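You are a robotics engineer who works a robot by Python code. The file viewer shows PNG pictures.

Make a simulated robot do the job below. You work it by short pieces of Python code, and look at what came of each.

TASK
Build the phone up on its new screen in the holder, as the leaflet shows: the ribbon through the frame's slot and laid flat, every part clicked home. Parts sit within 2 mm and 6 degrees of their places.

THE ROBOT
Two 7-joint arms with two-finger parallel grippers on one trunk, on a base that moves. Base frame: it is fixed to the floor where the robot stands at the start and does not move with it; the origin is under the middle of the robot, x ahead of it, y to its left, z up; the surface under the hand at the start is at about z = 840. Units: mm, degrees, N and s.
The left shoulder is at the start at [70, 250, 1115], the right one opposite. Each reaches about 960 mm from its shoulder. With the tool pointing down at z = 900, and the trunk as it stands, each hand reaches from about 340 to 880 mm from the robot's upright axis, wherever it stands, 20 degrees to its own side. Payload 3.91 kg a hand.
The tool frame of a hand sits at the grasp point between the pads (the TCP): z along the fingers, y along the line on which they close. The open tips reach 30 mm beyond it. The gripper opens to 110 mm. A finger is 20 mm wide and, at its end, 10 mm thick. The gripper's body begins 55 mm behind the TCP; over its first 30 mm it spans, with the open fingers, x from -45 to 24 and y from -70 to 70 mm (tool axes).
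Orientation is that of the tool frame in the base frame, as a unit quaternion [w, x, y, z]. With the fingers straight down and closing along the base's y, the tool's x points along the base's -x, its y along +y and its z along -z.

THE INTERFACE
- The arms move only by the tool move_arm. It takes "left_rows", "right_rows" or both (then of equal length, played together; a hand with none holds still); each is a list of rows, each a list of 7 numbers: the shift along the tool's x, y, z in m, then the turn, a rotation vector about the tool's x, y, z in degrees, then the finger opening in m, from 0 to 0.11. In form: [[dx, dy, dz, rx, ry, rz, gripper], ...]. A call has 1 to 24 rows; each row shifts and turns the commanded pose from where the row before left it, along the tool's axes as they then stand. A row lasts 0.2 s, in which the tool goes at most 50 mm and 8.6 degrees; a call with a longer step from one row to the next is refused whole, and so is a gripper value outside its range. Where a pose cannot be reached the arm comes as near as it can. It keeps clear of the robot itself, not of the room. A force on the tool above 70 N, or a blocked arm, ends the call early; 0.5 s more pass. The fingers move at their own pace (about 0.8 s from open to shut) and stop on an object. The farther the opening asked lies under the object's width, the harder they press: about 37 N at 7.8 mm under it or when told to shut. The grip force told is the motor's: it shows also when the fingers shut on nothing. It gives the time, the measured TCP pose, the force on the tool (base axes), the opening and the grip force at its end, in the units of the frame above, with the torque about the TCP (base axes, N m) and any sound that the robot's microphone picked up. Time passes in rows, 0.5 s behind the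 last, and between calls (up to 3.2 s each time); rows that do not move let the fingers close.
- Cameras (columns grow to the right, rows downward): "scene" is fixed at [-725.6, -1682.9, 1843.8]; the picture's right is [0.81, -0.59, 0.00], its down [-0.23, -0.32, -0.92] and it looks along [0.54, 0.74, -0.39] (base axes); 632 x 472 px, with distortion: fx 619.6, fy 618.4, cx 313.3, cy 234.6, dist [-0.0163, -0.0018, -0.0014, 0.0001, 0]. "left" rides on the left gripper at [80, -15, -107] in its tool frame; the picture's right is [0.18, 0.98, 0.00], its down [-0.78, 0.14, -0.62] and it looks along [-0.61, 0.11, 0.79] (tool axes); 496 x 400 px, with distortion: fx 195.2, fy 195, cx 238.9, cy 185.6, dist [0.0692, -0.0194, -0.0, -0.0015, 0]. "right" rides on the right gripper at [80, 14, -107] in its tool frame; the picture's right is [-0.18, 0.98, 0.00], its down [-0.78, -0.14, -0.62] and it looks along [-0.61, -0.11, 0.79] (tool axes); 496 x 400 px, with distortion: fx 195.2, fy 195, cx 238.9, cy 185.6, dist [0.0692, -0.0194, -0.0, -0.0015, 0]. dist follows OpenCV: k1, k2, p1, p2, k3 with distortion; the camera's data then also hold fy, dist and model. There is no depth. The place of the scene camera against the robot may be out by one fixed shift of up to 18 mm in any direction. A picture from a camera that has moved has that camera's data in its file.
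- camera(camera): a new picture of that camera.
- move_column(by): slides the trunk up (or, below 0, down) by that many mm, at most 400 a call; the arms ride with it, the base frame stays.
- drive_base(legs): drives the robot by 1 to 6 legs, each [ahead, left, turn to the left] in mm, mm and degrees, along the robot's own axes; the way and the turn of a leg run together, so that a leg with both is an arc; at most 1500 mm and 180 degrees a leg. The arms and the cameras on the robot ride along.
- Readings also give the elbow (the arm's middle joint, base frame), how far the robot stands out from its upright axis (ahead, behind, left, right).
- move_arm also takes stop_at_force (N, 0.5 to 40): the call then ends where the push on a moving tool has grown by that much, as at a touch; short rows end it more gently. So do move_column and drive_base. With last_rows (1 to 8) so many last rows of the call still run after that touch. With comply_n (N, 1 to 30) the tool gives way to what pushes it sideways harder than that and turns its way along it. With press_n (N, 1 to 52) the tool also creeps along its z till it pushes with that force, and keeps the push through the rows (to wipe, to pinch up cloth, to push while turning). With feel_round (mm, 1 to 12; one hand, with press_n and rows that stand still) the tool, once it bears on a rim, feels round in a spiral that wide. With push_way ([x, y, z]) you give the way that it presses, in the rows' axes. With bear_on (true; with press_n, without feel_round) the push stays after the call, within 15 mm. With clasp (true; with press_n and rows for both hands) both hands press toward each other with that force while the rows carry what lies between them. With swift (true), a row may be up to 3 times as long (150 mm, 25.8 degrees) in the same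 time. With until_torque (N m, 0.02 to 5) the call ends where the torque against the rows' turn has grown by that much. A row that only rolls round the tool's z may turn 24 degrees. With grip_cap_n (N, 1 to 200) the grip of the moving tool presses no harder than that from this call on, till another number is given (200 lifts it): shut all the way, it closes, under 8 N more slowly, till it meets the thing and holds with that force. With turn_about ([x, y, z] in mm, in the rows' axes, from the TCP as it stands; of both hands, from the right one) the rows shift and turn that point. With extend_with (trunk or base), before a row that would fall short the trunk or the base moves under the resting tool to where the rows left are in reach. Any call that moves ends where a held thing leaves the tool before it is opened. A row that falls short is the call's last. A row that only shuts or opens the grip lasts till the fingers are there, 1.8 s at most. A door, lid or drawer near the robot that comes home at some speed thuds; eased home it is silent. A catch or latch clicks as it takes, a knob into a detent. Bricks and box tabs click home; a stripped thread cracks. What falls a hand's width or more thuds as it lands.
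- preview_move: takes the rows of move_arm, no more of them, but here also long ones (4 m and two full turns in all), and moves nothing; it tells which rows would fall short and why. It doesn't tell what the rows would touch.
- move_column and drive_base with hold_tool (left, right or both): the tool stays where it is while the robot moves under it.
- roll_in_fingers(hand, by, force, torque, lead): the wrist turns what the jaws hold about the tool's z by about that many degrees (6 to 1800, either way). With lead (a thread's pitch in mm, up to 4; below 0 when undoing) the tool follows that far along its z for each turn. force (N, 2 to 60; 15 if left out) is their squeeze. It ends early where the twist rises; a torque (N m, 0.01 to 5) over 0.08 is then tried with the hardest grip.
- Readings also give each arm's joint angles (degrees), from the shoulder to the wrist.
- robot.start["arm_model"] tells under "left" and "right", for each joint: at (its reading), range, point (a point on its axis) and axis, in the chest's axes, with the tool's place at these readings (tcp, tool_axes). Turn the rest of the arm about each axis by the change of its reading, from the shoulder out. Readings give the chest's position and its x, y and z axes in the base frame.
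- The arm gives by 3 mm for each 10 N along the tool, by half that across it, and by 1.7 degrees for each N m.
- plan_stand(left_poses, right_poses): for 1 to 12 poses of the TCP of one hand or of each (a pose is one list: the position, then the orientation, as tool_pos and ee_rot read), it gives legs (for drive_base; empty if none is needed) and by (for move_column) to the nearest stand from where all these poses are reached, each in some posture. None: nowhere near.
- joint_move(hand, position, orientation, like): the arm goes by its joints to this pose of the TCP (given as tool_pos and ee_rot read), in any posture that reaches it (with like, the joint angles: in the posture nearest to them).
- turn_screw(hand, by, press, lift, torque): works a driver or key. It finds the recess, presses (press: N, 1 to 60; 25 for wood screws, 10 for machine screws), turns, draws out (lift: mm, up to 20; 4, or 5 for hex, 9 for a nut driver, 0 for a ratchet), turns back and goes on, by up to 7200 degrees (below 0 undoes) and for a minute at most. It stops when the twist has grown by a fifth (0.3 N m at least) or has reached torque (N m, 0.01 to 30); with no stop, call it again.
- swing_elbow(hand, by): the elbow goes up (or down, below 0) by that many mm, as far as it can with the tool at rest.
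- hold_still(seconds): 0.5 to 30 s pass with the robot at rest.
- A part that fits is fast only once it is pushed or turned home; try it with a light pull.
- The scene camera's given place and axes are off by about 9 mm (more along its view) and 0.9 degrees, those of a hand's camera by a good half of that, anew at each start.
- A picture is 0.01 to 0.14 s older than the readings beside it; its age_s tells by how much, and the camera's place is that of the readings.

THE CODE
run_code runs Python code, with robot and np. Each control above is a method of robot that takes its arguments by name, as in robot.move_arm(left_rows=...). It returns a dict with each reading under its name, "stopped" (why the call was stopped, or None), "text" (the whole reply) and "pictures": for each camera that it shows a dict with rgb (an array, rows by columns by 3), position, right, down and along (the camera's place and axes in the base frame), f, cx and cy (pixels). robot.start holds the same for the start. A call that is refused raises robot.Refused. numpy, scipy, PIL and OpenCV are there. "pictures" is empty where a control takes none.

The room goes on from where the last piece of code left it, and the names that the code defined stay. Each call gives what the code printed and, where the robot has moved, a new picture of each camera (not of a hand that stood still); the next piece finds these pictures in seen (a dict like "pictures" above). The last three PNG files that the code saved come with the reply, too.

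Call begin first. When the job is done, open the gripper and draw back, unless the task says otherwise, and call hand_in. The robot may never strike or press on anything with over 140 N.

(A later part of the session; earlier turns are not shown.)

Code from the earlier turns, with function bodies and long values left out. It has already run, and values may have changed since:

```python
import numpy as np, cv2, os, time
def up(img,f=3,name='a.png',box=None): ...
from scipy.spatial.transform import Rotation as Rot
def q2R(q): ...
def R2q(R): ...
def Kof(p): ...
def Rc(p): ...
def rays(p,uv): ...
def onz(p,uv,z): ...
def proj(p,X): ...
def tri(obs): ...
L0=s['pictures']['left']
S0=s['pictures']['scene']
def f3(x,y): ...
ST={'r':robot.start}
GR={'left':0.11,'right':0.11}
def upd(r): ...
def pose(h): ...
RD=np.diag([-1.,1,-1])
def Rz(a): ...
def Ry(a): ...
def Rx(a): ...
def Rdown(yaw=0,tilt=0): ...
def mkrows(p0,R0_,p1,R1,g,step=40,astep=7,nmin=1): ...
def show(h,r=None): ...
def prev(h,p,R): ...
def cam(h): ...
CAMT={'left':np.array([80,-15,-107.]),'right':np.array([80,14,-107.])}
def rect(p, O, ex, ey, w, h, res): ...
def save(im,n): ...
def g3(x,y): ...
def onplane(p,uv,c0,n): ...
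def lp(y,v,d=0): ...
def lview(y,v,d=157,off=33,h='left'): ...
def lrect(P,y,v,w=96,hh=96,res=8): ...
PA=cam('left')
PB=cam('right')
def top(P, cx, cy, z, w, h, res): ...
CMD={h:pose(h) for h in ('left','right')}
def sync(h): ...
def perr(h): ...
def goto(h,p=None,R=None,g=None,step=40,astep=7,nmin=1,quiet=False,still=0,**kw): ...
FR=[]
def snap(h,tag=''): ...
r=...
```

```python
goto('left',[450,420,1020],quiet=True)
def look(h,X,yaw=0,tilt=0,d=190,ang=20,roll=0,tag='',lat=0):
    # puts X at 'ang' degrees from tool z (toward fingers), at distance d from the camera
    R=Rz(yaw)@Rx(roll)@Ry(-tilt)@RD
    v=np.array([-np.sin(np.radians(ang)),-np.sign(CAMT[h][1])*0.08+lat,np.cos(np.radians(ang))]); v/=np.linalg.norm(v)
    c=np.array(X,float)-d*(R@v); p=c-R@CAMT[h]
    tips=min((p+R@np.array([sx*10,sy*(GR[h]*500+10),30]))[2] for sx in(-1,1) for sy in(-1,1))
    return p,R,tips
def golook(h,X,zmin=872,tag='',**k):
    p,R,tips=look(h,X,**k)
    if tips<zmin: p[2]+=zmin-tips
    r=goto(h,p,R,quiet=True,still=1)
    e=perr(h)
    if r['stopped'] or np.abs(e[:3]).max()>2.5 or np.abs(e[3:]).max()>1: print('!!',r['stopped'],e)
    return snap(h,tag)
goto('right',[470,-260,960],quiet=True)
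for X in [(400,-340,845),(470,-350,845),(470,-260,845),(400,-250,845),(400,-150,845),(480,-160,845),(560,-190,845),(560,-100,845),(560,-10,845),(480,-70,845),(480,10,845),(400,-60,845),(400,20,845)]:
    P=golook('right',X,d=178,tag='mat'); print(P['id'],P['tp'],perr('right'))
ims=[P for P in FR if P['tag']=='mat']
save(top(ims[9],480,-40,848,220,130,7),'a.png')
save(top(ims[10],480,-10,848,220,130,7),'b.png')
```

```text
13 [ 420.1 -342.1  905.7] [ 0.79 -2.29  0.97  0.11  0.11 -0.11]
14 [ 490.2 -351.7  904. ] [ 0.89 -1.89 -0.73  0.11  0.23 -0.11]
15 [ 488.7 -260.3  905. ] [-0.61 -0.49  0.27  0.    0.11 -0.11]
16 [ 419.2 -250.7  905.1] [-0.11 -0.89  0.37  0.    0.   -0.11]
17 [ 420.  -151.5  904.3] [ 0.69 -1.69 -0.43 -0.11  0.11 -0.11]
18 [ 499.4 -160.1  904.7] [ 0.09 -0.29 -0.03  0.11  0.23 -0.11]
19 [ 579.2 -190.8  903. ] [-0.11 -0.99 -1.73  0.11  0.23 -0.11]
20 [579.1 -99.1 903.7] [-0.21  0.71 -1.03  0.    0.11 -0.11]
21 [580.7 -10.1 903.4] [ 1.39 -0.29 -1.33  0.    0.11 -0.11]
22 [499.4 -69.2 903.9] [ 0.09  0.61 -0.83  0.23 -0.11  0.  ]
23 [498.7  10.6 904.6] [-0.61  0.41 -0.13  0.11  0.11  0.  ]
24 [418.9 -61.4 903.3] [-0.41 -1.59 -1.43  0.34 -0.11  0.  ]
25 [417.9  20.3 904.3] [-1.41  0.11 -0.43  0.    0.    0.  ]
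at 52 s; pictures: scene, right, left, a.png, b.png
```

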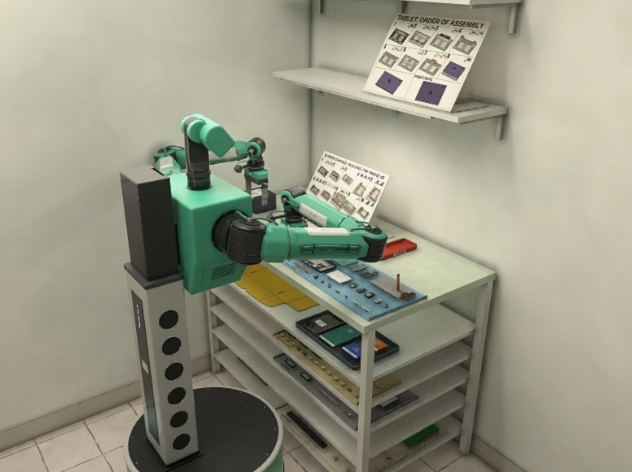

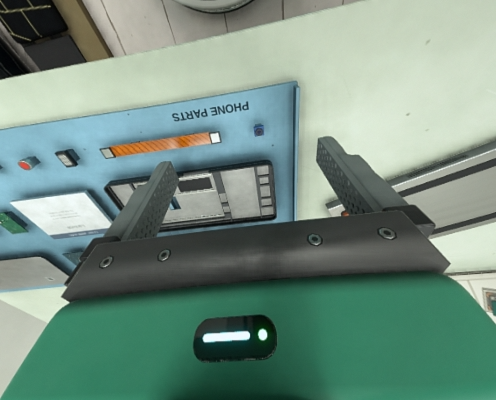

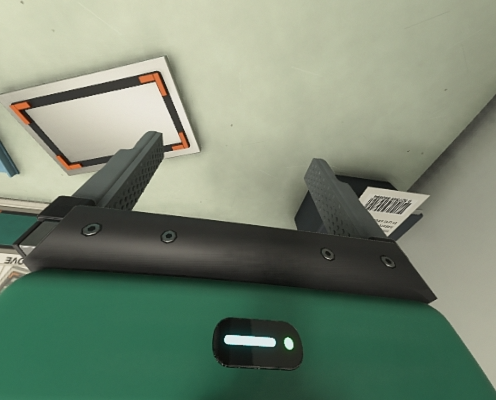

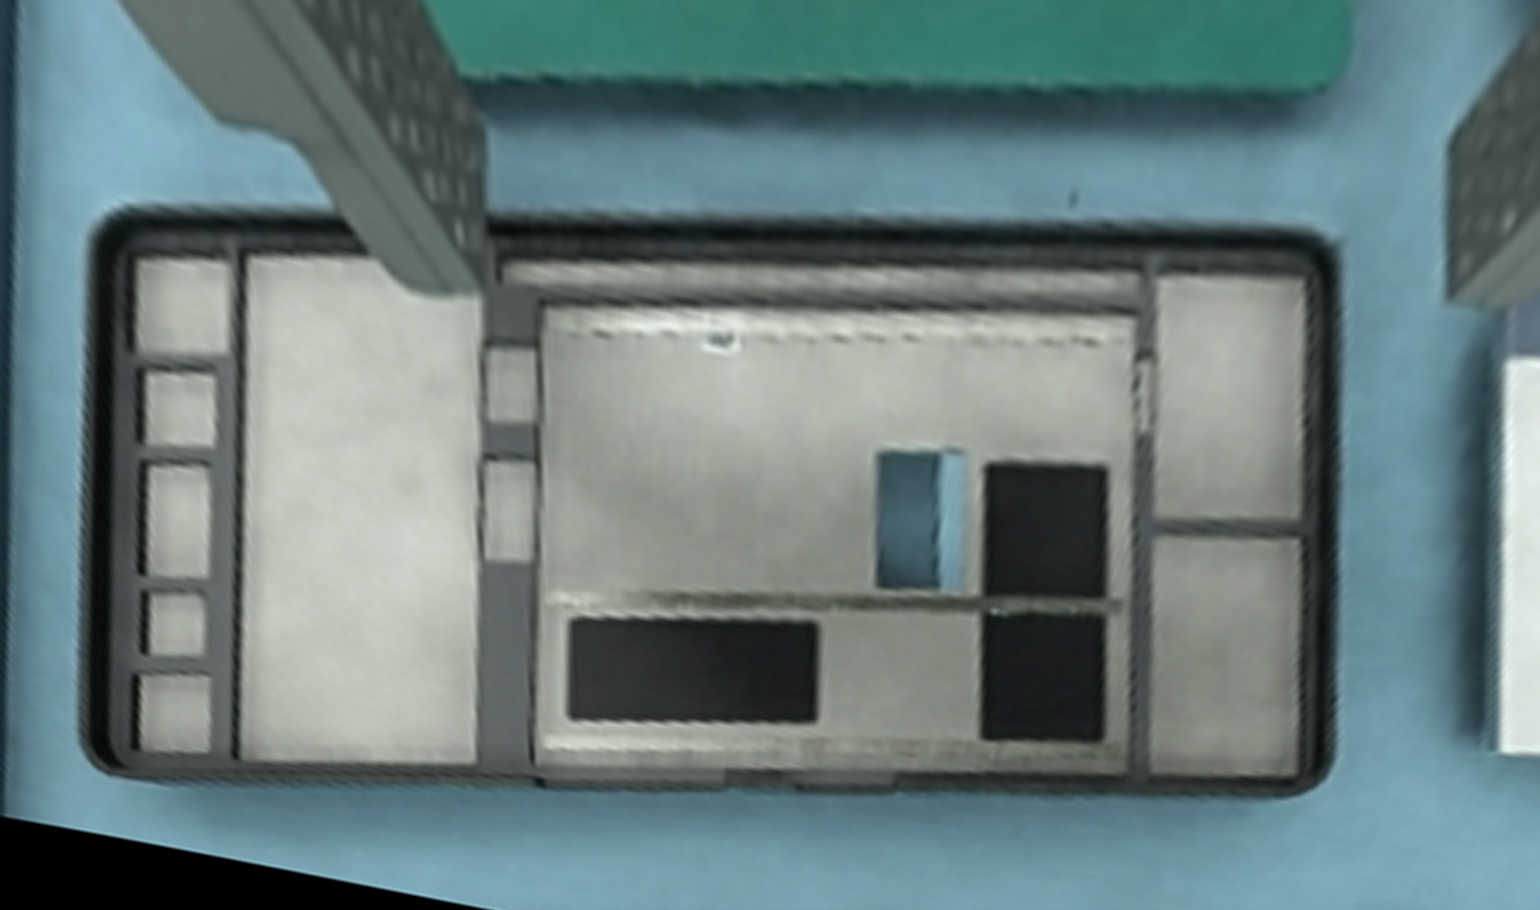

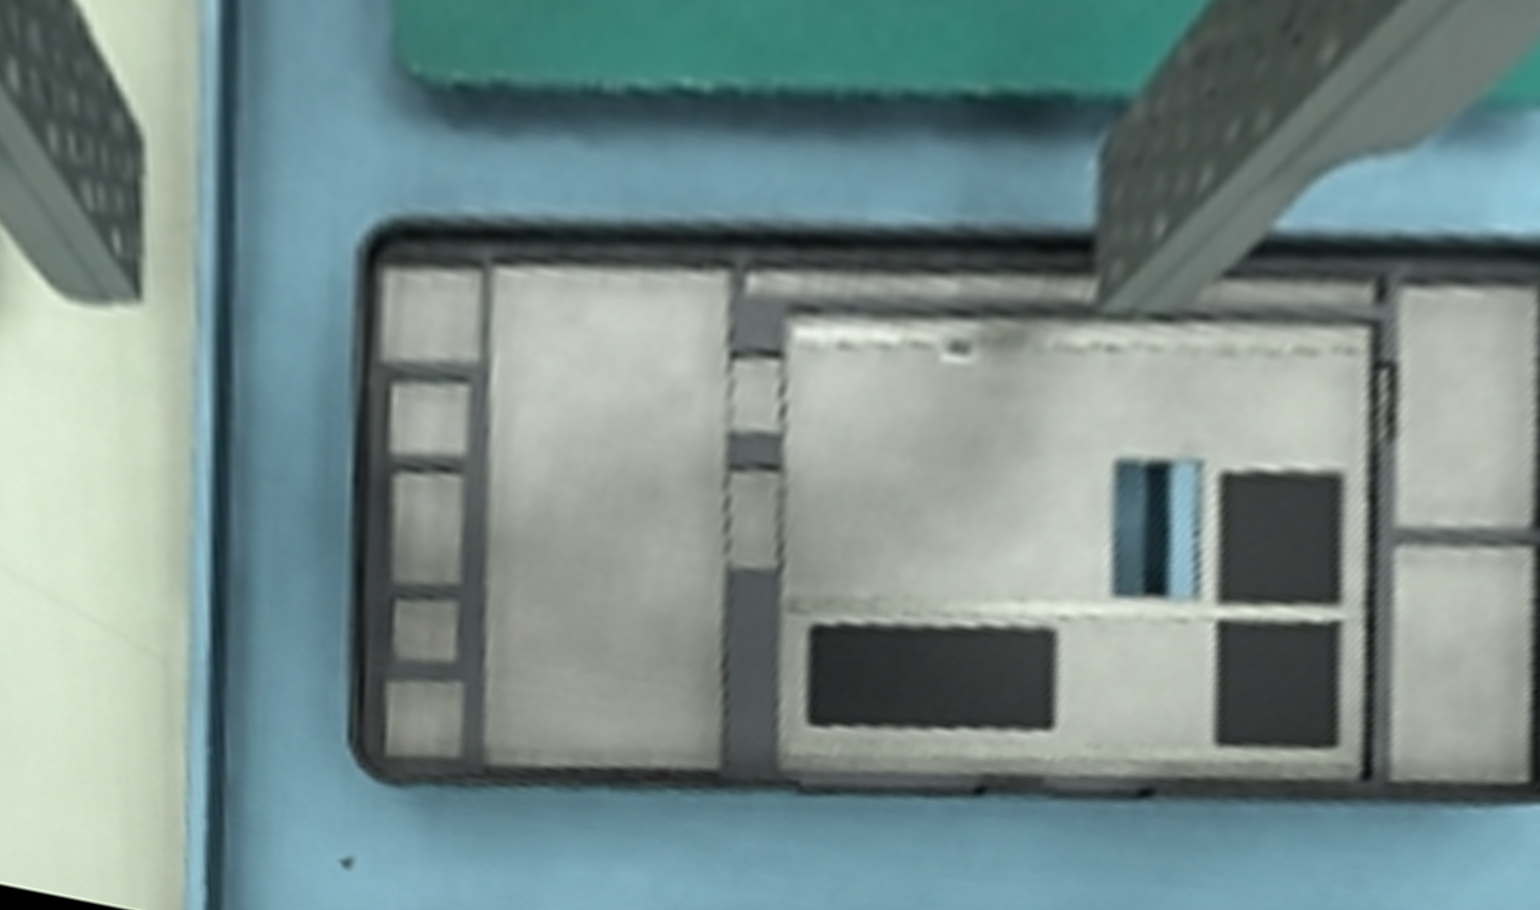

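```python
def seq(h,L,tag):
    for X,k in L:
        P=golook(h,X,tag=tag,**k); print(P['id'],P['tp'],perr(h),P['j'][5:])
L=[((470,-60,848),dict(yaw=35,d=180)),((470,-60,848),dict(yaw=0,d=185,tilt=25)),((470,-60,848),dict(yaw=0,d=185,tilt=-15)),
((480,-20,848),dict(yaw=-45,d=180)),((480,10,848),dict(yaw=-90,d=180)),((480,-80,848),dict(yaw=-90,d=180)),((480,-170,848),dict(yaw=-90,d=180)),
((470,-260,848),dict(yaw=-90,d=180)),((450,-340,848),dict(yaw=-90,d=180)),((450,-260,848),dict(yaw=-90,d=190,tilt=25)),((450,-260,848),dict(yaw=-135,d=190)),((450,-260,848),dict(yaw=-180,d=190)),
((470,-150,848),dict(yaw=-180,d=185)),((480,-60,848),dict(yaw=-180,d=180)),((480,10,848),dict(yaw=-180,d=180)),((480,-60,848),dict(yaw=-135,d=200)),((500,-150,848),dict(yaw=-90,d=260)),((500,-200,848),dict(yaw=-45,d=260,roll=15)),
((500,-200,848),dict(yaw=0,d=260,roll=-15)),((560,-330,848),dict(yaw=0,d=250)),((560,-330,848),dict(yaw=-45,d=250)),((560,-330,848),dict(yaw=-90,d=250))]
seq('right',L,'mat')
```

```text
26 [485.7 -50.5 909.1] [ 0.64 -1.48 -0.51 -0.25  0.04  0.38] [96.8, -130.0]
27 [456.9 -59.  915.9] [-0.43  0.25  0.67  0.    0.18  0.  ] [100.2, -82.6]
28 [503.3 -59.5 907.4] [-0.21 -0.25 -0.25 -0.11  0.17  0.01] [100.8, -103.1]
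29 [492.8 -33.8 908.8] [-0.63 -0.88 -0.81  0.06 -0.15  0.23] [95.9, -49.9]
30 [480.4  -8.7 907.9] [ 0.05 -0.07 -1.71 -0.24 -0.24 -0.  ] [97.6, -1.5]
31 [ 481.  -100.6  908.6] [ 0.65 -1.97 -1.01 -0.16 -0.16  0.16] [97.2, -8.1]
32 [ 480.6 -188.8  908.4] [ 0.25 -0.17 -1.21 -0.16 -0.16  0.16] [96.3, -17.4]
!! stopped in row 4 (left hand): the arm was blocked; the commanded pose is now the measured one [0. 0. 0. 0. 0. 0.]
33 [ 473.7 -246.8  910.9] [0. 0. 0. 0. 0. 0.] [95.2, -24.4]
34 [ 449.4 -358.1  907.5] [-0.95  0.53 -2.11  0.   -0.16  0.16] [92.0, -40.0]
!! stopped in row 5 (left hand): the arm was blocked; the commanded pose is now the measured one [0. 0. 0. 0. 0. 0.]
35 [ 449.9 -245.8  918.5] [0. 0. 0. 0. 0. 0.] [110.4, -11.3]
!! stopped in row 2 (left hand): the arm was blocked; the commanded pose is now the measured one [0. 0. 0. 0. 0. 0.]
36 [ 450.1 -247.2  917.7] [0. 0. 0. 0. 0. 0.] [109.8, -10.8]
!! stopped in row 2 (left hand): the arm was blocked; the commanded pose is now the measured one [0. 0. 0. 0. 0. 0.]
37 [ 449.5 -245.3  917.6] [0. 0. 0. 0. 0. 0.] [108.4, -9.0]
38 [ 452.7 -151.4  914.3] [-0.37 -0.65  0.01 -0.11 -0.    0.11] [87.2, 80.9]
39 [460.6 -62.3 909.2] [-0.77 -1.95 -0.41 -0.11 -0.    0.11] [87.6, 88.4]
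40 [461.1   8.7 908.2] [-0.27 -0.95 -1.41 -0.11 -0.    0.11] [87.4, 92.6]
41 [472.7 -70.5 928.7] [-0.32 -0.77  0.36  0.06  0.15  0.18] [88.9, 40.8]
42 [ 506.2 -142.   984.7] [-0.53 -0.64  0.16 -0.24 -0.08 -0.  ] [93.9, -15.1]
43 [ 474.8 -215.4  981.5] [ 1.3  -1.12 -0.13 -0.13 -0.1   0.17] [82.0, -65.9]
44 [ 491.3 -159.4  978.6] [-0.06 -1.24  0.45 -0.06 -0.01 -0.11] [102.2, -100.6]
!! stopped in row 2 (left hand): the arm was blocked; the commanded pose is now the measured one [0. 0. 0. 0. 0. 0.]
45 [ 496.1 -169.5  977.5] [0. 0. 0. 0. 0. 0.] [102.2, -102.8]
!! None [ 0.6  -3.1   0.63  0.02 -0.26 -0.03]
46 [ 561.1 -325.2  975.8] [ 0.6  -3.1   0.63  0.02 -0.26 -0.03] [93.2, -87.5]
47 [ 565.  -325.3  976.2] [-0.94 -0.53  1.03 -0.08 -0.41 -0.  ] [92.3, -43.4]
at 89 s; pictures: scene, right, left
```

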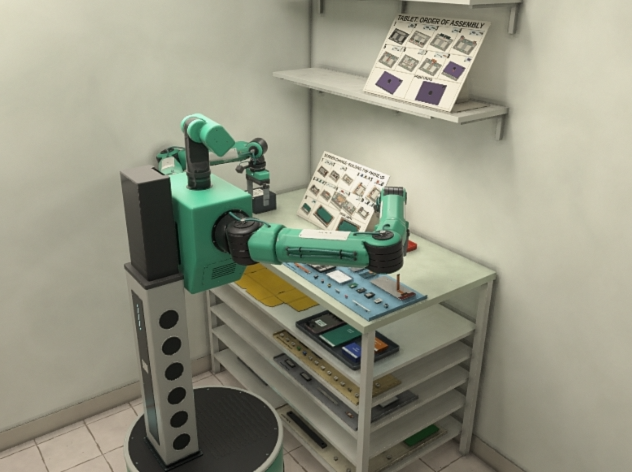

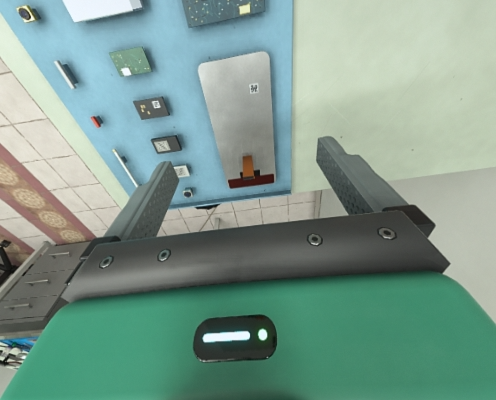

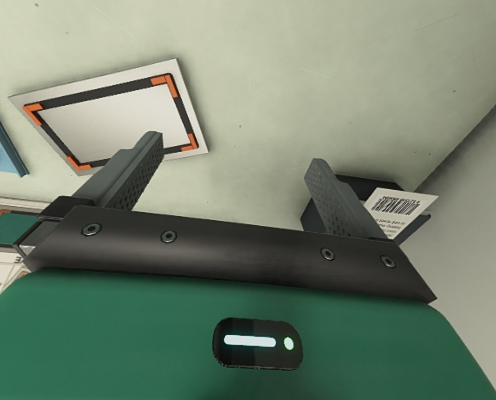

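```python
print(ST['r']['text'])
S=cam('scene'); up(S['rgb'],5,'a.png',(130,90,330,260))
print(onz(L0,[f3(280,42)],840))
```

```text
time_s: 89.4
left_tool_pos: [472.2, 358.7, 995.4]
left_ee_rot: [-0.003, 0.001, 1.0, 0.001]
left_ft_force: [-0.3, -0.7, 0.2]
left_wrist_torque: [0.0, -0.01, -0.02]
left_gripper_width: 110.1
left_grasp_force: 0.0
left_joint angles: [84.0, 70.3, -71.2, 120.0, -85.1, 102.6, -130.2]
left_elbow: [221.4, 620.2, 1104.6]
right_tool_pos: [565.0, -325.3, 976.2]
right_ee_rot: [0.003, 0.707, 0.707, 0.002]
right_ft_force: [0.0, -0.1, -0.2]
right_wrist_torque: [-0.01, -0.01, 0.01]
right_gripper_width: 110.1
right_grasp_force: 0.0
right_joint angles: [98.9, 58.7, -93.6, 105.5, -85.0, 92.3, -43.4]
right_elbow: [294.2, -579.6, 1148.4]
right joints allow a turn about the tool's z of: [210.0, -120.0]
trunk travel left (down, up): [-554.0, 386.0]
robot x, y, heading: [2.7, -0.3, -0.2]
stands out: [635.0, 290.0, 698.0, 656.0]
chest position: [3.4, 0.6, 1115.4]
chest axes: [[1.0, 0.0, -0.0033], [0.0, 1.0, -0.0002], [0.0033, 0.0002, 1.0]]
stops so far: 6
[[945.16 662.63 840.  ]]
at 89 s; pictures: a.png
```

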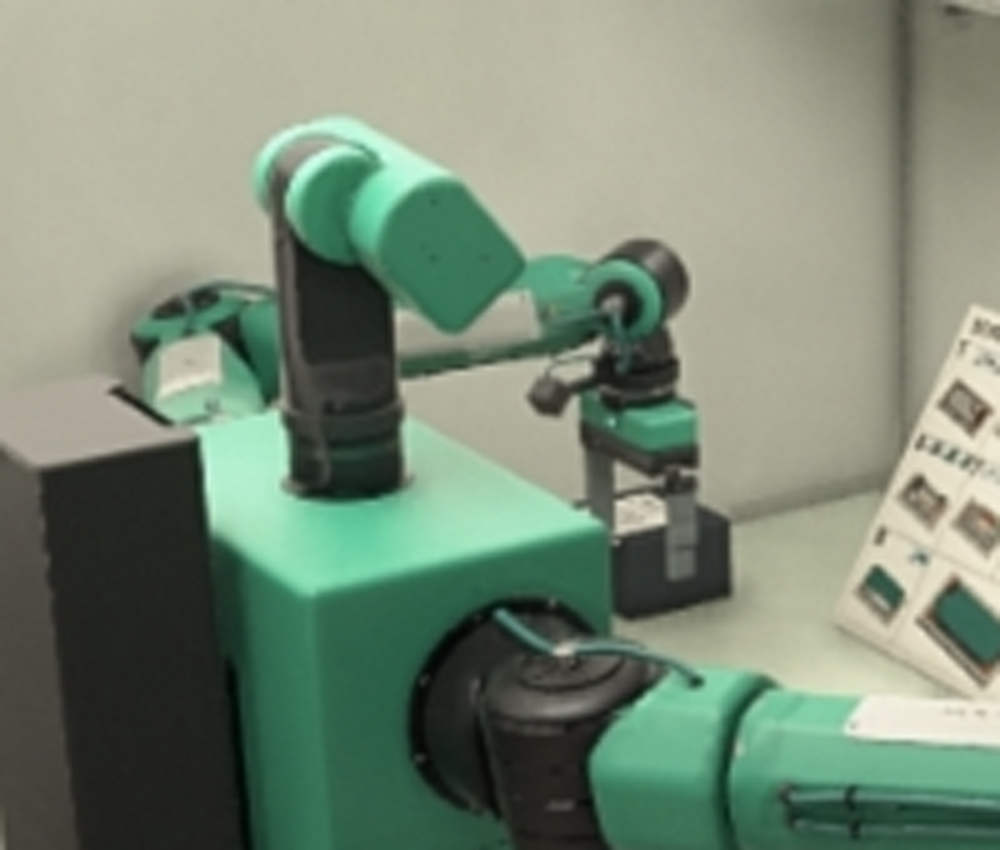

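```python
class Stop(Exception): pass
def guard(r):
    so=r.get('stands out')
    if so and so[2]>660: print('WARN left stands out',so)
def goto(h,p=None,R=None,g=None,step=40,astep=7,nmin=1,quiet=False,still=0,**kw):
    p0,R0_=CMD[h]
    p=p0 if p is None else np.array(p,float); R=R0_ if R is None else R
    if g is not None: GR[h]=g/1000
    rows=mkrows(p0,R0_,p,R,GR[h],step,astep,nmin)+[[0,0,0,0,0,0,GR[h]]]*still
    for i in range(0,len(rows),24):
        r=upd(robot.move_arm(**{h+'_rows':rows[i:i+24]},**kw))
        for l in r['text'].split('\n'):
            if any(w in l.lower() for w in ('sound','click','heard','short','thud','crack')): print('   >>',l)
        if r['stopped']: break
    CMD[h]=(p.copy(),R.copy()); guard(r)
    if r['stopped']:
        sync(h)
        if 'stop_at_force' not in kw: show(h); raise Stop(r['stopped'])
    if not quiet: show(h)
    return r
sync('left')
r=goto('left',pose('left')[0]+[50,-90,10],step=12)
print(r['left_elbow'],r['stands out'])
```

```text
left p [ 521.1  266.5 1005.7] ypr [0.   0.46 0.23] F [0.2, 0.2, -0.5] w 110.1 gf 0.0 stop None
[317.7, 566.7, 1104.7] [635.0, 290.0, 643.0, 657.0]
at 92 s; pictures: scene, left
```

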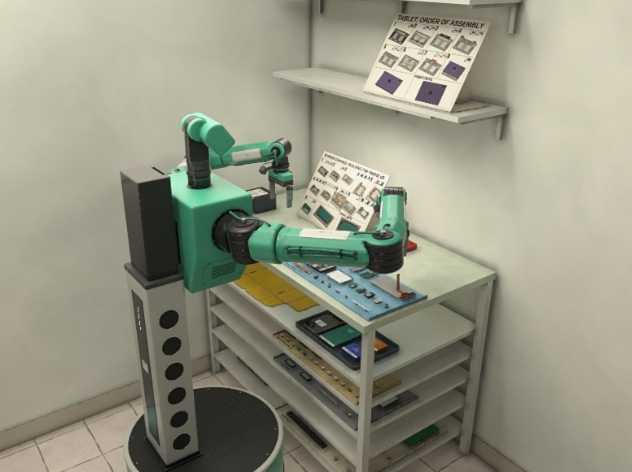

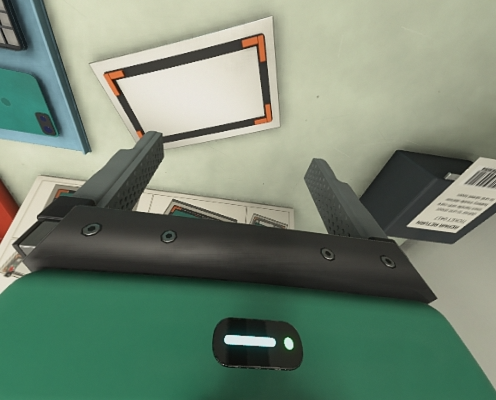

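```python
r=upd(robot.swing_elbow(hand='left',by=200)); print(r['text'])
```

```text
time_s: 93.7
left_tool_pos: [523.1, 266.6, 1007.6]
left_ee_rot: [-0.002, 0.0, 1.0, 0.001]
left_ft_force: [0.1, 1.2, -0.2]
left_wrist_torque: [0.02, 0.0, 0.0]
left_gripper_width: 110.1
left_grasp_force: 0.0
left_joint angles: [133.5, 47.0, -133.4, 113.3, -66.6, 72.2, -128.6]
left_elbow: [284.8, 533.0, 1306.5]
right_tool_pos: [565.2, -326.5, 974.8]
right_ee_rot: [0.0, 0.706, 0.708, 0.001]
right_ft_force: [0.0, -0.3, 0.9]
right_wrist_torque: [0.0, 0.01, -0.04]
right_gripper_width: 110.1
right_grasp_force: 0.0
right_joint angles: [98.1, 58.7, -93.2, 105.5, -85.3, 92.3, -43.4]
right_elbow: [294.5, -578.9, 1149.9]
trunk travel left (down, up): [-554.0, 386.0]
robot x, y, heading: [2.7, -0.3, -0.2]
stands out: [635.0, 290.0, 618.0, 657.0]
chest position: [4.1, -0.6, 1118.0]
chest axes: [[1.0, 0.0, -0.0034], [0.0, 1.0, 0.0007], [0.0034, -0.0007, 1.0]]
stops so far: 6
at 94 s; pictures: scene
```

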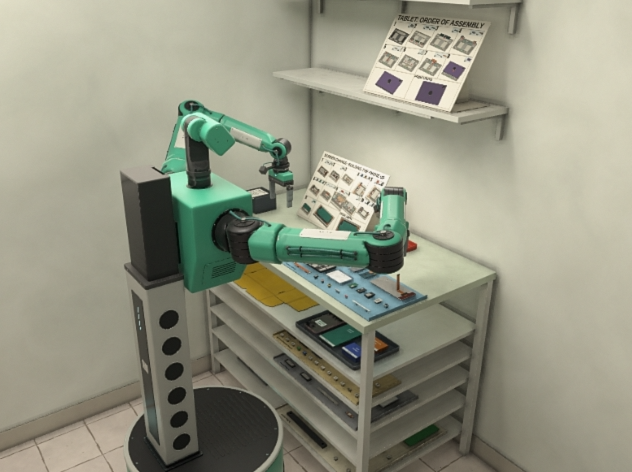

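```python
def onx(p,uv,x): return onplane(p,uv,np.array([x,0,0.]),np.array([1.,0,0]))
print(onx(S0,[(310,68),(507,108)],970))
for z in (1350,1400,1450): print(onz(S0,[(274,72),(462,118),(310,68),(507,108)],z))
print(onz(S0,[(497,272),(365,328)],840))
```

```text
[[ 970.    676.66 1429.71]
 [ 970.   -423.11 1429.6 ]]
[[1059.81 1125.19 1350.  ]
 [1018.07 -198.52 1350.  ]
 [1296.38 1130.85 1350.  ]
 [1295.84 -181.02 1350.  ]]
[[ 879.03  840.85 1400.  ]
 [ 841.51 -348.82 1400.  ]
 [1091.65  845.94 1400.  ]
 [1091.16 -333.1  1400.  ]]
[[ 698.25  556.52 1450.  ]
 [ 664.96 -499.13 1450.  ]
 [ 886.91  561.03 1450.  ]
 [ 886.48 -485.17 1450.  ]]
[[ 985.81 -455.37  840.  ]
 [ 353.74 -465.02  840.  ]]
at 94 s; pictures: none, as the robot has not moved
```

```python
def safe_left(p,R=None,n=5):
    p0,R0_=CMD['left']; R=R0_ if R is None else R
    rv=Rot.from_matrix(R0_.T@R).as_rotvec()
    for k in range(1,n+1):
        r=goto('left',p0+(np.array(p)-p0)*k/n,R0_@Rot.from_rotvec(rv*k/n).as_matrix(),quiet=True,step=25)
        print(r['left_elbow'],r['stands out'][2],end=' | ')
        if r['stands out'][2]>650: raise Stop('near wall')
    show('left')
safe_left([650,330,1080],Rdown(0,15),3)
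safe_left([680,470,1100],Rdown(0,15),5)
```

```text
[288.1, 546.1, 1278.7] 631.0 | [286.8, 543.7, 1277.4] 630.0 | [290.2, 543.0, 1281.1] 626.0 | left p [ 649.9  329.5 1079.5] ypr [ -0.1  -14.95  -0.1 ] F [-0.5, 0.4, 0.1] w 110.1 gf 0.0 stop None
[284.3, 548.1, 1273.8] 634.0 | [279.5, 555.0, 1270.4] 639.0 | [278.7, 563.2, 1267.4] 643.0 | [270.5, 566.1, 1257.3] 646.0 | [274.1, 566.0, 1253.6] 648.0 | left p [ 680.1  469.1 1101.6] ypr [ -0.09 -14.95  -0.22] F [0.4, 0.7, 0.5] w 110.1 gf 0.1 stop None
at 102 s; pictures: scene, left
```

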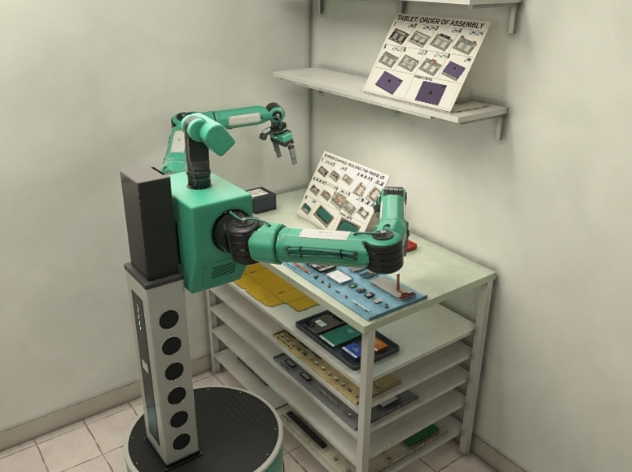

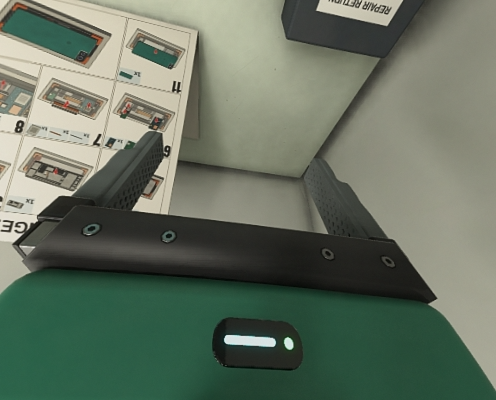

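```python
r=upd(robot.swing_elbow(hand='left',by=80)); print(r['left_elbow'],r['stands out'],r['left_joint angles'])
goto('right',[500,-100,980],Rdown(-68),quiet=True)
HC=np.array([517,221,850.]); HY=22.0
def hp(a,b,z=850): # a: toward far side (local x), b: toward phone top (local y)
    return np.r_[HC[:2],0]+Rz(HY)@np.array([a,b,0])+[0,0,z]
L=[((480,60,848),dict(yaw=-68,d=220)),(hp(0,-60),dict(yaw=-68,d=185)),(hp(0,60),dict(yaw=-68,d=185)),(hp(0,0),dict(yaw=-25,d=200)),(hp(0,60),dict(yaw=22,d=185)),(hp(0,0),dict(yaw=22,d=185)),(hp(0,-60),dict(yaw=22,d=185)),
(hp(0,0),dict(yaw=22,d=185,tilt=25)),(hp(0,0),dict(yaw=65,d=200)),(hp(0,-60),dict(yaw=90,d=185)),(hp(0,50),dict(yaw=100,d=185)),(hp(0,0),dict(yaw=22,d=260)),((500,100,848),dict(yaw=0,d=240))]
seq('right',L,'hold')
print(ST['r']['left_elbow'],ST['r']['stands out'],ST['r']['right_joint angles'])
```

```text
[264.0, 539.9, 1315.9] [709.0, 290.0, 623.0, 656.0] [138.8, 48.1, -144.2, 78.7, -61.3, 69.3, -165.5]
48 [484.9  55.2 946. ] [-0.26 -1.5  -1.07 -0.38 -0.16  0.02] [88.0, -21.3]
49 [544.3 149.6 915.8] [-2.22 -0.36 -0.49 -0.35 -0.32  0.17] [86.7, -30.0]
!! None [-2.66 -2.22 -1.29 -0.35 -0.32  0.17]
50 [498.9 259.  915. ] [-2.66 -2.22 -1.29 -0.35 -0.32  0.17] [87.2, -26.6]
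51 [526.5 216.5 930.6] [-2.03 -1.27  0.26 -0.14 -0.09  0.04] [88.3, -71.9]
52 [509.  282.9 915.5] [-0.94 -0.77 -0.79  0.02 -0.11  0.01] [87.6, -119.7]
53 [530.2 227.3 915.4] [-2.21 -0.74 -0.89  0.02 -0.11  0.15] [87.4, -119.9]
54 [553.  171.  915.7] [-1.89 -1.41 -0.59  0.02 -0.11  0.15] [87.2, -121.8]
55 [504.1 216.4 915.2] [-0.87 -0.55 -2.03 -0.06 -0.31 -0.18] [76.4, -97.5]
56 [519.  231.9 930.2] [-1.23 -0.63 -0.14 -0.22  0.13  0.25] [87.3, -161.8]
   >> right hand out of reach, approached as far as the arm can: row 2 (row 2: joint 7 at its end (1 is at the shoulder); short by 5.0 mm and 2.0 degrees)
!! None [-11.52  29.5    8.81   0.16  -0.   -14.95]
57 [527.2 211.8 925.1] [-11.52  29.5    8.81   0.16  -0.   -14.95] [88.2, -171.9]
   >> right hand out of reach, approached as far as the arm can: row 1 (row 1: joint 7 at its end (1 is at the shoulder); short by 36.0 mm and 3.0 degrees)
!! None [ 32.61 -71.6    8.51   0.16   0.01 -24.95]
58 [527.2 212.3 924.8] [ 32.61 -71.6    8.51   0.16   0.01 -24.95] [88.2, -171.8]
!! None [  4.34 -72.41   8.76  -0.05  -0.36 -24.75]
59 [510.8 151.6 995.3] [  4.34 -72.41   8.76  -0.05  -0.36 -24.75] [92.3, -90.5]
!! None [-44.78 -56.44   8.29  -0.23  -0.35 -24.71]
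60 [453.4  48.7 974.1] [-44.78 -56.44   8.29  -0.23  -0.35 -24.71] [90.1, -60.3]
[261.4, 540.0, 1311.4] [709.0, 290.0, 624.0, 377.0] [97.2, 13.4, -89.4, 108.2, -83.1, 90.1, -60.3]
at 126 s; pictures: scene, right
```

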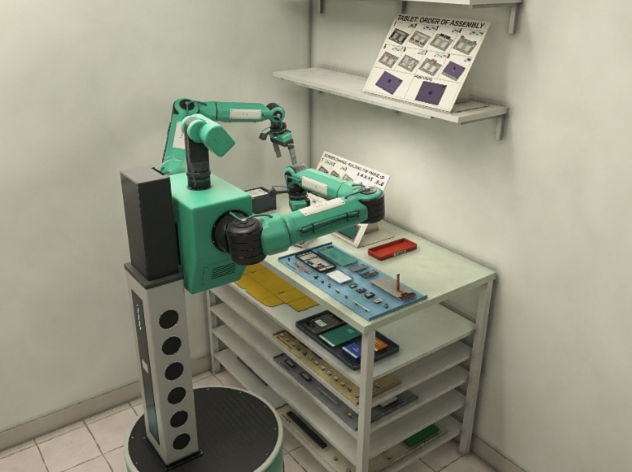

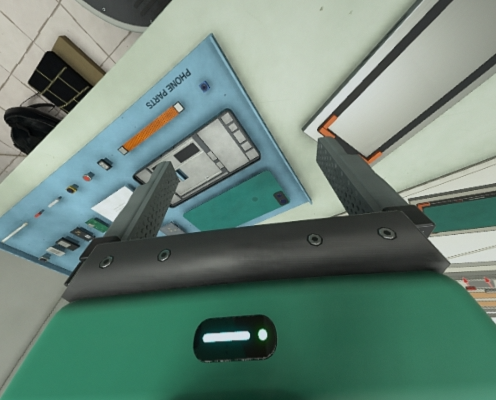

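```python
sync('right')
_goto0=goto
def goto(h,*a,tol=6,**k):
    r=_goto0(h,*a,**k); e=perr(h)
    if 'out of reach' in r['text'] or (not r['stopped'] and (np.abs(e[:3]).max()>tol or np.abs(e[3:]).max()>2)):
        print('perr',e); sync(h); raise Stop('not reached')
    return r
CAL=[P for P in FR if P['h']=='right' and P['tag'] in('mat','hold','small')]
st=np.array([P['rgb'] for P in CAL if P['tag']!='small']).astype(np.float32)
mask=np.ones((400,496),np.uint8)
poly=np.array([(0,400),(0,385),(52,302),(58,290),(88,236),(104,228),(132,186),(146,178),(158,157),(175,158),(183,180),(162,232),(345,211),(313,164),(315,133),(335,132),(349,150),(362,152),(412,202),(424,206),(455,265),(462,280),(496,315),(496,400)],np.int32)
cv2.fillPoly(mask,[poly],0); MASK={'right':mask}
def gray(im): return im.astype(np.float32)@np.array([.4,.4,.2],np.float32)
def patch(P,X,half,res,img=None):
    n=int(round(half*res)); a=np.arange(-n,n+1)/res
    u,v=np.meshgrid(a,a); W=np.stack([X[0]-v,X[1]-u,np.full_like(u,X[2])],-1)
    uv=proj(P,W.reshape(-1,3)).reshape(u.shape+(2,)).astype(np.float32)
    if 'g' not in P: P['g']=gray(P['rgb'])
    m=cv2.remap(P.get('mask',MASK[P['h']]),uv[...,0],uv[...,1],cv2.INTER_NEAREST,borderValue=0)
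    return cv2.remap(P['g'] if img is None else img,uv[...,0],uv[...,1],cv2.INTER_CUBIC),m
def subpk(c):
    j,i=np.unravel_index(np.argmax(c),c.shape)
    if j in(0,c.shape[0]-1) or i in(0,c.shape[1]-1): return None
    g=np.array([(c[j,i+1]-c[j,i-1])/2,(c[j+1,i]-c[j-1,i])/2])
    H=np.array([[c[j,i+1]+c[j,i-1]-2*c[j,i],(c[j+1,i+1]+c[j-1,i-1]-c[j+1,i-1]-c[j-1,i+1])/4],[0,c[j+1,i]+c[j-1,i]-2*c[j,i]]]);H[1,0]=H[0,1]
    if np.linalg.eigvalsh(H).max()>-1e-4: return None
    d=-np.linalg.solve(H,g)
    if np.abs(d).max()>1: return None
    return i+d[0],j+d[1],c[j,i]
def mmpp(P,X):
    uv=proj(P,[X,X+np.array([1,0,0]),X+np.array([0,1,0])]); return 1/np.linalg.svd(uv[1:]-uv[0])[1][1]
def match(P,T,X,srch,res=3,half=4):
    I,m=patch(P,X,half+srch,res)
    if m.mean()<0.6: return None
    c=cv2.matchTemplate(I,T,cv2.TM_CCOEFF_NORMED); pk=subpk(c)
    if pk is None: return None
    i,j,sc=pk; n=T.shape[0]
    if m[int(j):int(j)+n+1,int(i):int(i)+n+1].min()==0: return None
    s0=(c.shape[0]-1)/2
    return X+np.array([-(j-s0)/res,-(i-s0)/res,0]),sc
# features
def detect(frames,z=849,mind=5,region=lambda X:350<X[0]<640 and -450<X[1]<360):
    cand=[]
    for P in frames:
        c=onz(P,[(239,90)],z)[0]; I,m=patch(P,c,110,3); m=cv2.erode(m,np.ones((29,29),np.uint8))
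        e=cv2.cornerMinEigenVal(cv2.GaussianBlur(I,(0,0),1.5),11,3)*m
        mx=(e==cv2.dilate(e,np.ones((15,15),np.uint8)))&(e>1.0)
        for j,i in zip(*np.nonzero(mx)):
            X=c+np.array([-(j-330)/3,-(i-330)/3,0]); q=mmpp(P,X)
            if q<1.1 and region(X): cand.append((q,P['id'],X))
    cand.sort(key=lambda t:t[0]); out=[]
    for q,i,X in cand:
        if all(np.linalg.norm(X-Y)>mind for _,Y in out): out.append((i,X))
    return out
t=time.time(); feats=detect([P for P in CAL if P['tag']!='small' and abs(P['tR'][1,1])>0.9]); print(len(feats),time.time()-t)
import multiprocessing; print(multiprocessing.cpu_count())
def matchall(feats,frames,srch,thr=0.85,half=4,qmax=1.5):
    obs=[]
    for k,(i,X) in enumerate(feats):
        T,m=patch(FR[i],X,half,3)
        if m.min()==0: continue
        o=[(k,i,proj(FR[i],X)[0])]
        for P in frames:
            if P['id']==i: continue
            uv=proj(P,X)[0]
            if not(3<uv[0]<492 and 3<uv[1]<300) or mmpp(P,X)>qmax: continue
            r=match(P,T,X,srch,half=half)
            if r and r[1]>thr: o.append((k,P['id'],proj(P,r[0])[0]))
        if len(o)>=4: obs+=o
    return obs
obs=matchall(feats,CAL,9,0.88,half=5); print(len(obs),len(set(o[0] for o in obs)),time.time()-t)
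```

```text
1082 7.759333372116089
2
7909 739 51.67478084564209
at 126 s; pictures: none, as the robot has not moved
```

```python
import scipy.sparse as sp, scipy.linalg as sl
def nominal(P):
    if 'pos0' not in P: P['pos0']=np.array(P['position']).copy(); P['Rc0']=Rc(P)
for P in FR: nominal(P)
RCT={'right':Rot.from_matrix([P['tR'].T@P['Rc0'] for P in CAL]).mean().as_matrix()}
print(np.round(RCT['right'],4), np.mean([P['tR'].T@(P['pos0']-P['tp']) for P in CAL],0),np.std([P['tR'].T@(P['pos0']-P['tp']) for P in CAL],0))
def toolmeas(P):
    R2=P['Rc0']@RCT[P['h']].T; R=Rot.from_matrix([R2,P['tR']]).mean().as_matrix()
    return (P['tp']+P['pos0']-R2@CAMT[P['h']])/2,R
HE={'right':(CAMT['right'].copy(),RCT['right'].copy())}
def setcam(P,p,R):
    t,Rr=HE[P['h']]; P['p']=p;P['R']=R; P['position']=p+R@t; M=R@Rr; P['right'],P['down'],P['along']=M[:,0],M[:,1],M[:,2]
for P in FR: P['pm'],P['Rm']=toolmeas(P); setcam(P,P['pm'].copy(),P['Rm'].copy())
def Rc(p):
    if 'p' in p: return np.array([p['right'],p['down'],p['along']]).T
    M=np.array([p['right'],p['down'],p['along']]).T
    U,_,Vt=np.linalg.svd(M); return U@Vt
def pix(c,P):
    x=c[:,0]/c[:,2]; y=c[:,1]/c[:,2]; k1,k2,p1,p2,k3=P['dist']; r2=x*x+y*y; g=1+k1*r2+k2*r2*r2
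    return np.c_[P['f']*(x*g+2*p1*x*y+p2*(r2+2*x*x))+P['cx'],P['fy']*(y*g+p1*(r2+2*y*y)+2*p2*x*y)+P['cy']]
def dpix(c,P):
    return np.stack([(pix(c+e*1e-3,P)-pix(c-e*1e-3,P))/2e-3 for e in np.eye(3)],-1)
def skew(v):
    v=np.atleast_2d(v); z=np.zeros(len(v)); return np.stack([np.c_[z,-v[:,2],v[:,1]],np.c_[v[:,2],z,-v[:,0]],np.c_[-v[:,1],v[:,0],z]],1)
def ex(v): return Rot.from_rotvec(v).as_matrix()
def BA(obs,PTS,h='right',iters=12,sig=0.15,sp_=0.45,sr=0.09,fixpts=False,verbose=True):
    ks=sorted(set(o[0] for o in obs)); fs=sorted(set(o[1] for o in obs))
    ki={k:i for i,k in enumerate(ks)}; fi={f:i for i,f in enumerate(fs)}
    a=np.array([ki[o[0]] for o in obs]); b=np.array([fi[o[1]] for o in obs]); uv=np.array([o[2] for o in obs]); N=len(obs)
    X=np.array([PTS[k] for k in ks]); X0=X.copy(); nf=len(fs); n=6+6*nf+3*len(ks); P0=FR[fs[0]]
    for it in range(iters):
        t,Rr=HE[h]; p=np.array([FR[f]['p'] for f in fs]); R=np.array([FR[f]['R'] for f in fs])
        q=np.einsum('nji,nj->ni',R[b],X[a]-p[b]); c=(q-t)@Rr
        e=pix(c,P0)-uv; D=dpix(c,P0)@Rr.T; DR=D@R[b].transpose(0,2,1)
        J=np.concatenate([-D,D@skew(q-t),-DR,DR@skew(X[a]-p[b]),DR],2)
        cols=np.concatenate([np.tile(np.arange(6),(N,1)),6+6*b[:,None]+np.arange(6),6+6*nf+3*a[:,None]+np.arange(3)],1)
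        sc=max(sig*1.5,4*0.5**it); w=1/np.sqrt(1+(e**2).sum(1)/sc**2)/sig
        Js=sp.csr_matrix(((J*w[:,None,None]).ravel(),(np.repeat(np.arange(2*N),15),np.repeat(cols,2,0).ravel())),shape=(2*N,n))
        H=(Js.T@Js).toarray(); g=Js.T@(e*w[:,None]).ravel()
        pr=np.r_[t-CAMT[h],Rot.from_matrix(Rr@RCT[h].T).as_rotvec(),np.concatenate([np.r_[FR[f]['p']-FR[f]['pm'],Rot.from_matrix(FR[f]['R']@FR[f]['Rm'].T).as_rotvec()] for f in fs]),(X-X0).ravel()]
        pw=1/np.r_[[5]*3,[.01]*3,([sp_]*3+[np.radians(sr)]*3)*nf,[0.02 if fixpts else 30]*(3*len(ks))]**2
        H[np.diag_indices(n)]+=pw; d=-sl.solve(H,g+pw*pr,assume_a='pos')
        HE[h]=(t+d[:3],ex(d[3:6])@Rr)
        for i,f in enumerate(fs): setcam(FR[f],p[i]+d[6+6*i:9+6*i],ex(d[9+6*i:12+6*i])@R[i])
        X+=d[6+6*nf:].reshape(-1,3)
    for k in ks: PTS[k]=X[ki[k]]
    en=np.linalg.norm(e,axis=1)
    if verbose:
        C=np.linalg.inv(H)[:6,:6]
        print('med err',np.median(en),'in',np.mean(en<0.5),'HE',HE[h][0],np.degrees(Rot.from_matrix(HE[h][1]@RCT[h].T).as_rotvec()),'sd',np.sqrt(np.diag(C))*[1,1,1,57,57,57])
    return en
PTS={k:X.copy() for k,(i,X) in enumerate(feats)}
en=BA(obs,PTS)
D=np.array([np.r_[P['p']-P['pm'],np.degrees(Rot.from_matrix(P['R']@P['Rm'].T).as_rotvec())] for P in CAL]); print(D.std(0))
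for P in CAL[:26]: print(P['id'],P['p']-P['pm'],P['p']-P['cmd'][0])
```

```text
[[-0.18 -0.78 -0.61]
 [ 0.98 -0.14 -0.11]
 [ 0.   -0.62  0.79]] [  80.53   14.09 -107.2 ] [0.98 0.91 0.89]
med err 0.5795094339446225 in 0.4842584397521811 HE [  78.59   10.37 -104.14] [ 0.1  -0.01 -0.5 ] sd [0.1  0.09 0.42 0.02 0.02 0.02]
[0.55 0.51 0.48 0.05 0.05 0.1 ]
0 [ 0.5  -0.13 -0.62] [ 0.22  0.4  -0.91]
1 [-0.24  0.21 -0.1 ] [-0.18  0.15 -1.  ]
2 [ 0.2  -0.1  -0.02] [-0.67  0.04 -0.91]
3 [-0.28  0.27 -0.24] [-0.18  0.51 -0.95]
4 [ 0.05  0.64 -0.17] [ 0.06 -0.13 -0.82]
5 [ 0.57 -1.42 -0.16] [ 0.01 -0.07 -0.76]
6 [0.36 0.45 0.54] [-0.05  0.4  -0.19]
7 [ 0.26 -0.44  0.89] [-0.16  0.29 -0.21]
8 [ 0.1  -0.48 -0.19] [ 0.51  0.34 -0.67]
9 [0.04 0.25 0.1 ] [ 0.43  0.24 -0.48]
10 [ 0.07 -0.07  0.19] [-0.54 -0.11 -0.83]
11 [-0.11 -0.06 -0.02] [ 0.02 -0.27 -0.49]
12 [-0.02 -0.56 -0.52] [ 0.24  0.16 -0.67]
13 [ 0.42  0.25 -0.69] [ 0.56 -1.8  -0.16]
14 [ 0.1 -0.4 -0.1] [ 0.66 -1.72 -1.08]
15 [ 0.06 -0.52 -0.38] [-0.13 -1.04 -0.61]
16 [0.41 0.06 0.29] [ 0.48 -0.66  0.24]
17 [ 0.09 -0.11 -0.68] [ 0.33 -1.91 -0.17]
18 [ 0.01 -0.5  -0.75] [ 0.27 -0.51 -0.85]
19 [-0.14 -0.23  0.3 ] [-0.11 -1.02 -0.97]
20 [-0.49 -0.94  0.12] [-0.41  0.1  -1.01]
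21 [-1.04 -0.22  0.23] [-0.84 -0.21 -1.32]
22 [-0.11 -0.54 -0.06] [-0.95  0.25 -0.53]
23 [-0.19 -0.03  0.66] [-1.56  0.54  0.06]
24 [0.84 0.81 0.72] [-0.3  -0.16 -0.49]
25 [-0.06  0.32 -0.45] [-1.99 -0.02 -0.49]
at 126 s; pictures: none, as the robot has not moved
```

```python
def clean(obs,en,thr=0.5,nmin=5,frac=0.6):
    ks=np.array([o[0] for o in obs]); keep=np.zeros(len(obs),bool)
    for k in set(ks):
        m=ks==k; g=m&(en<thr)
        if g.sum()>=nmin and g.sum()>=frac*m.sum(): keep|=g
    return [o for o,k in zip(obs,keep) if k]
def refeat(feats,PTS,ks):
    out=[]
    for k,(i,X) in enumerate(feats):
        Y=PTS[k]; out.append((i,Y.copy() if (k in ks and 835<Y[2]<865) else None))
    return out
t=time.time()
o2=clean(obs,en,1.0,4,0.6); en2=BA(o2,PTS)
ks=set(o[0] for o in o2); feats2=[(feats[k][0],PTS[k].copy()) for k in sorted(ks) if 835<PTS[k][2]<865]; print(len(feats2))
obs2=matchall(feats2,CAL,2,0.88,half=4,qmax=1.4); PTS={k:X.copy() for k,(i,X) in enumerate(feats2)}
en=BA(obs2,PTS); o3=clean(obs2,en,0.45); en3=BA(o3,PTS); print(len(obs2),len(o3),len(set(o[0] for o in o3)),time.time()-t)
D=np.array([np.r_[P['p']-P['pm'],np.degrees(Rot.from_matrix(P['R']@P['Rm'].T).as_rotvec())] for P in CAL]); print(D.std(0))
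from collections import Counter
cnt=Counter(o[1] for o in o3)
for P in CAL: print(P['id'],cnt[P['id']],P['p']-P['pm'],P['p']-P['cmd'][0],np.degrees(Rot.from_matrix(P['R']@P['cmd'][1].T).as_rotvec()))
```

```text
med err 0.11058615813978567 in 0.9225444957152275 HE [  78.51   10.32 -104.15] [ 0.08  0.   -0.47] sd [0.11 0.1  0.45 0.02 0.03 0.02]
290
med err 0.1279498311052572 in 0.8501157407407407 HE [  78.49   10.34 -104.24] [ 0.09  0.01 -0.45] sd [0.1  0.09 0.44 0.02 0.02 0.02]
med err 0.09333022860589107 in 0.996875 HE [  78.51   10.32 -104.04] [ 0.08  0.   -0.45] sd [0.11 0.1  0.45 0.02 0.02 0.02]
3456 2560 211 13.738392114639282
[0.44 0.46 0.45 0.04 0.04 0.08]
0 61 [ 0.39 -0.18 -0.61] [ 0.11  0.35 -0.9 ] [-0.03 -0.03  0.05]
1 64 [-0.4   0.19 -0.03] [-0.34  0.13 -0.93] [-0.02 -0.    0.04]
2 64 [ 0.1  -0.1   0.04] [-0.78  0.04 -0.85] [-0.04  0.02  0.05]
3 60 [-0.37  0.22 -0.19] [-0.27  0.47 -0.9 ] [-0.    0.    0.06]
4 65 [ 0.    0.61 -0.15] [ 0.02 -0.16 -0.8 ] [-0.02 -0.03  0.05]
5 63 [ 0.52 -1.46 -0.16] [-0.05 -0.11 -0.76] [-0.02 -0.09  0.02]
6 59 [0.31 0.45 0.58] [-0.11  0.4  -0.15] [-0.04 -0.04  0.04]
7 62 [ 0.23 -0.49  0.89] [-0.18  0.24 -0.21] [-0.02 -0.03  0.05]
8 63 [ 0.09 -0.52 -0.18] [ 0.5   0.3  -0.66] [-0.08  0.03  0.05]
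9 65 [0.03 0.29 0.15] [ 0.42  0.28 -0.43] [-0.06  0.03  0.06]
10 65 [ 0.1  -0.1   0.18] [-0.52 -0.14 -0.83] [0.04 0.02 0.03]
11 60 [-0.24 -0.12  0.06] [-0.1  -0.32 -0.4 ] [ 0.   -0.09  0.03]
12 64 [-0.03 -0.55 -0.48] [ 0.22  0.17 -0.63] [-0.03  0.08  0.04]
13 23 [ 0.36  0.32 -0.59] [ 0.5  -1.74 -0.06] [ 0.15  0.12 -0.05]
14 52 [ 0.01 -0.36 -0.12] [ 0.57 -1.68 -1.1 ] [ 0.05  0.26 -0.07]
15 66 [-0.   -0.46 -0.29] [-0.19 -0.98 -0.52] [-0.05  0.07 -0.11]
16 19 [0.43 0.17 0.33] [ 0.5  -0.55  0.28] [-0.02 -0.01 -0.11]
17 37 [ 0.2   0.12 -0.67] [ 0.44 -1.68 -0.15] [-0.08  0.1  -0.1 ]
18 73 [-0.02 -0.45 -0.64] [ 0.23 -0.46 -0.74] [ 0.11  0.22 -0.01]
19 35 [-0.16 -0.26  0.41] [-0.14 -1.05 -0.86] [ 0.09  0.21 -0.07]
20 39 [-0.47 -0.84  0.13] [-0.39  0.2  -1.01] [-0.09  0.17 -0.08]
21 24 [-0.93 -0.16  0.09] [-0.73 -0.15 -1.46] [-0.03  0.16 -0.06]
22 64 [-0.01 -0.48 -0.02] [-0.85  0.31 -0.49] [ 0.23 -0.13 -0.07]
23 66 [ 0.08 -0.05  0.67] [-1.29  0.52  0.07] [-0.    0.12 -0.02]
24 35 [1.07 0.91 0.86] [-0.07 -0.07 -0.35] [ 0.29 -0.14 -0.08]
25 31 [ 0.07  0.41 -0.09] [-1.86  0.07 -0.13] [-0.16  0.1  -0.06]
26 75 [-0.67  0.35  0.09] [-0.84 -0.54 -0.06] [-0.13 -0.1   0.31]
27 33 [ 0.27 -0.38 -0.15] [-0.69 -0.21 -0.2 ] [0.11 0.16 0.17]
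28 89 [-0.45  0.44 -0.37] [-1.16 -0.01 -0.32] [-0.09  0.14  0.04]
29 49 [-0.16  0.33  0.19] [-0.85 -0.1  -0.39] [ 0.05 -0.09  0.23]
30 50 [ 0.34 -0.08  0.81] [-0.99 -0.45 -0.83] [-0.17 -0.16  0.07]
31 42 [-0.43  0.71  0.07] [-0.2  -0.93 -0.83] [-0.04 -0.14  0.2 ]
32 30 [-0.08  0.04  0.16] [-0.7  -0.1  -0.34] [-0.16 -0.17  0.19]
33 42 [-0.45  1.42 -0.64] [-0.72  1.4  -0.62] [ 0.01 -0.09  0.19]
34 26 [ 0.2  -0.04  0.71] [-0.05  0.01 -0.67] [ 0.   -0.26  0.17]
35 36 [-0.23 -0.57 -0.12] [ 0.13 -1.45 -0.48] [-0.16 -0.1  -0.03]
36 36 [1.13 0.17 1.74] [0.25 0.71 1.48] [-0.13 -0.12 -0.03]
37 36 [ 0.62 -0.3  -0.45] [ 0.33 -0.51 -0.42] [-0.02  0.05 -0.07]
38 58 [ 0.28 -0.13 -0.89] [-0.8  -1.37 -0.25] [-0.1  -0.01  0.01]
39 69 [-0.03  0.09  0.17] [-0.73 -1.68 -0.24] [-0.19  0.01  0.01]
40 61 [-0.6   0.03 -0.08] [-0.73 -1.41 -0.22] [-0.19  0.06  0.04]
41 77 [-0.12 -0.1   0.17] [-0.53 -1.21  0.24] [ 0.07  0.08 -0.18]
42 36 [-0.16 -0.41 -0.43] [-0.64 -1.58 -0.44] [-0.26 -0.18 -0.03]
43 37 [-0.62 -0.56  0.03] [-0.13 -1.17 -0.02] [-0.11 -0.12  0.2 ]
44 58 [0.11 0.32 0.01] [-0.96 -0.92 -0.22] [-0.12  0.02 -0.18]
45 61 [-0.53  0.51 -0.21] [-0.86  0.41  0.12] [-0.02  0.01  0.12]
46 37 [-0.81  0.8  -0.61] [-1.34 -2.    0.45] [ 0.07 -0.25 -0.18]
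47 22 [ 0.16 -0.17  0.5 ] [-0.43 -1.69  1.32] [-0.08 -0.43 -0.04]
48 28 [-0.77  0.25 -0.51] [-1.17 -1.64 -0.61] [-0.28 -0.16  0.08]
49 3 [-0.02 -0.32  0.3 ] [-2.5  -1.04 -0.56] [-0.34 -0.23  0.16]
50 1 [0.48 0.05 0.12] [-2.81 -1.91 -0.44] [-0.35 -0.25  0.11]
51 2 [ 0.19 -0.15 -0.09] [-1.95 -1.2   0.08] [-0.19 -0.12  0.03]
52 4 [-0.18 -0.23  0.05] [-1.39 -1.85 -0.47] [ 0.1  -0.08 -0.05]
53 5 [0.12 0.36 0.23] [-2.97 -1.   -0.43] [-0.05 -0.15  0.06]
54 10 [ 0.1   0.2  -0.26] [-2.29 -0.65 -0.48] [ 0.04 -0.08  0.01]
55 1 [-0.26 -0.15 -0.18] [-1.65 -0.97 -1.1 ] [-0.02 -0.36 -0.17]
56 3 [-0.78 -0.03 -0.06] [-2.61 -0.13 -0.29] [-0.27  0.17  0.19]
57 3 [0.87 0.19 0.15] [-11.49  29.15   9.1 ] [  0.1   -0.03 -14.93]
58 2 [-0.23 -0.31 -0.1 ] [ 31.73 -72.53   8.27] [  0.03  -0.02 -24.95]
59 29 [ 0.72  0.71 -0.2 ] [  5.2  -71.1    8.69] [ -0.03  -0.36 -24.53]
60 30 [ 0.64 -0.17 -0.34] [-44.33 -55.88   8.16] [ -0.22  -0.35 -24.71]
at 126 s; pictures: none, as the robot has not moved
```

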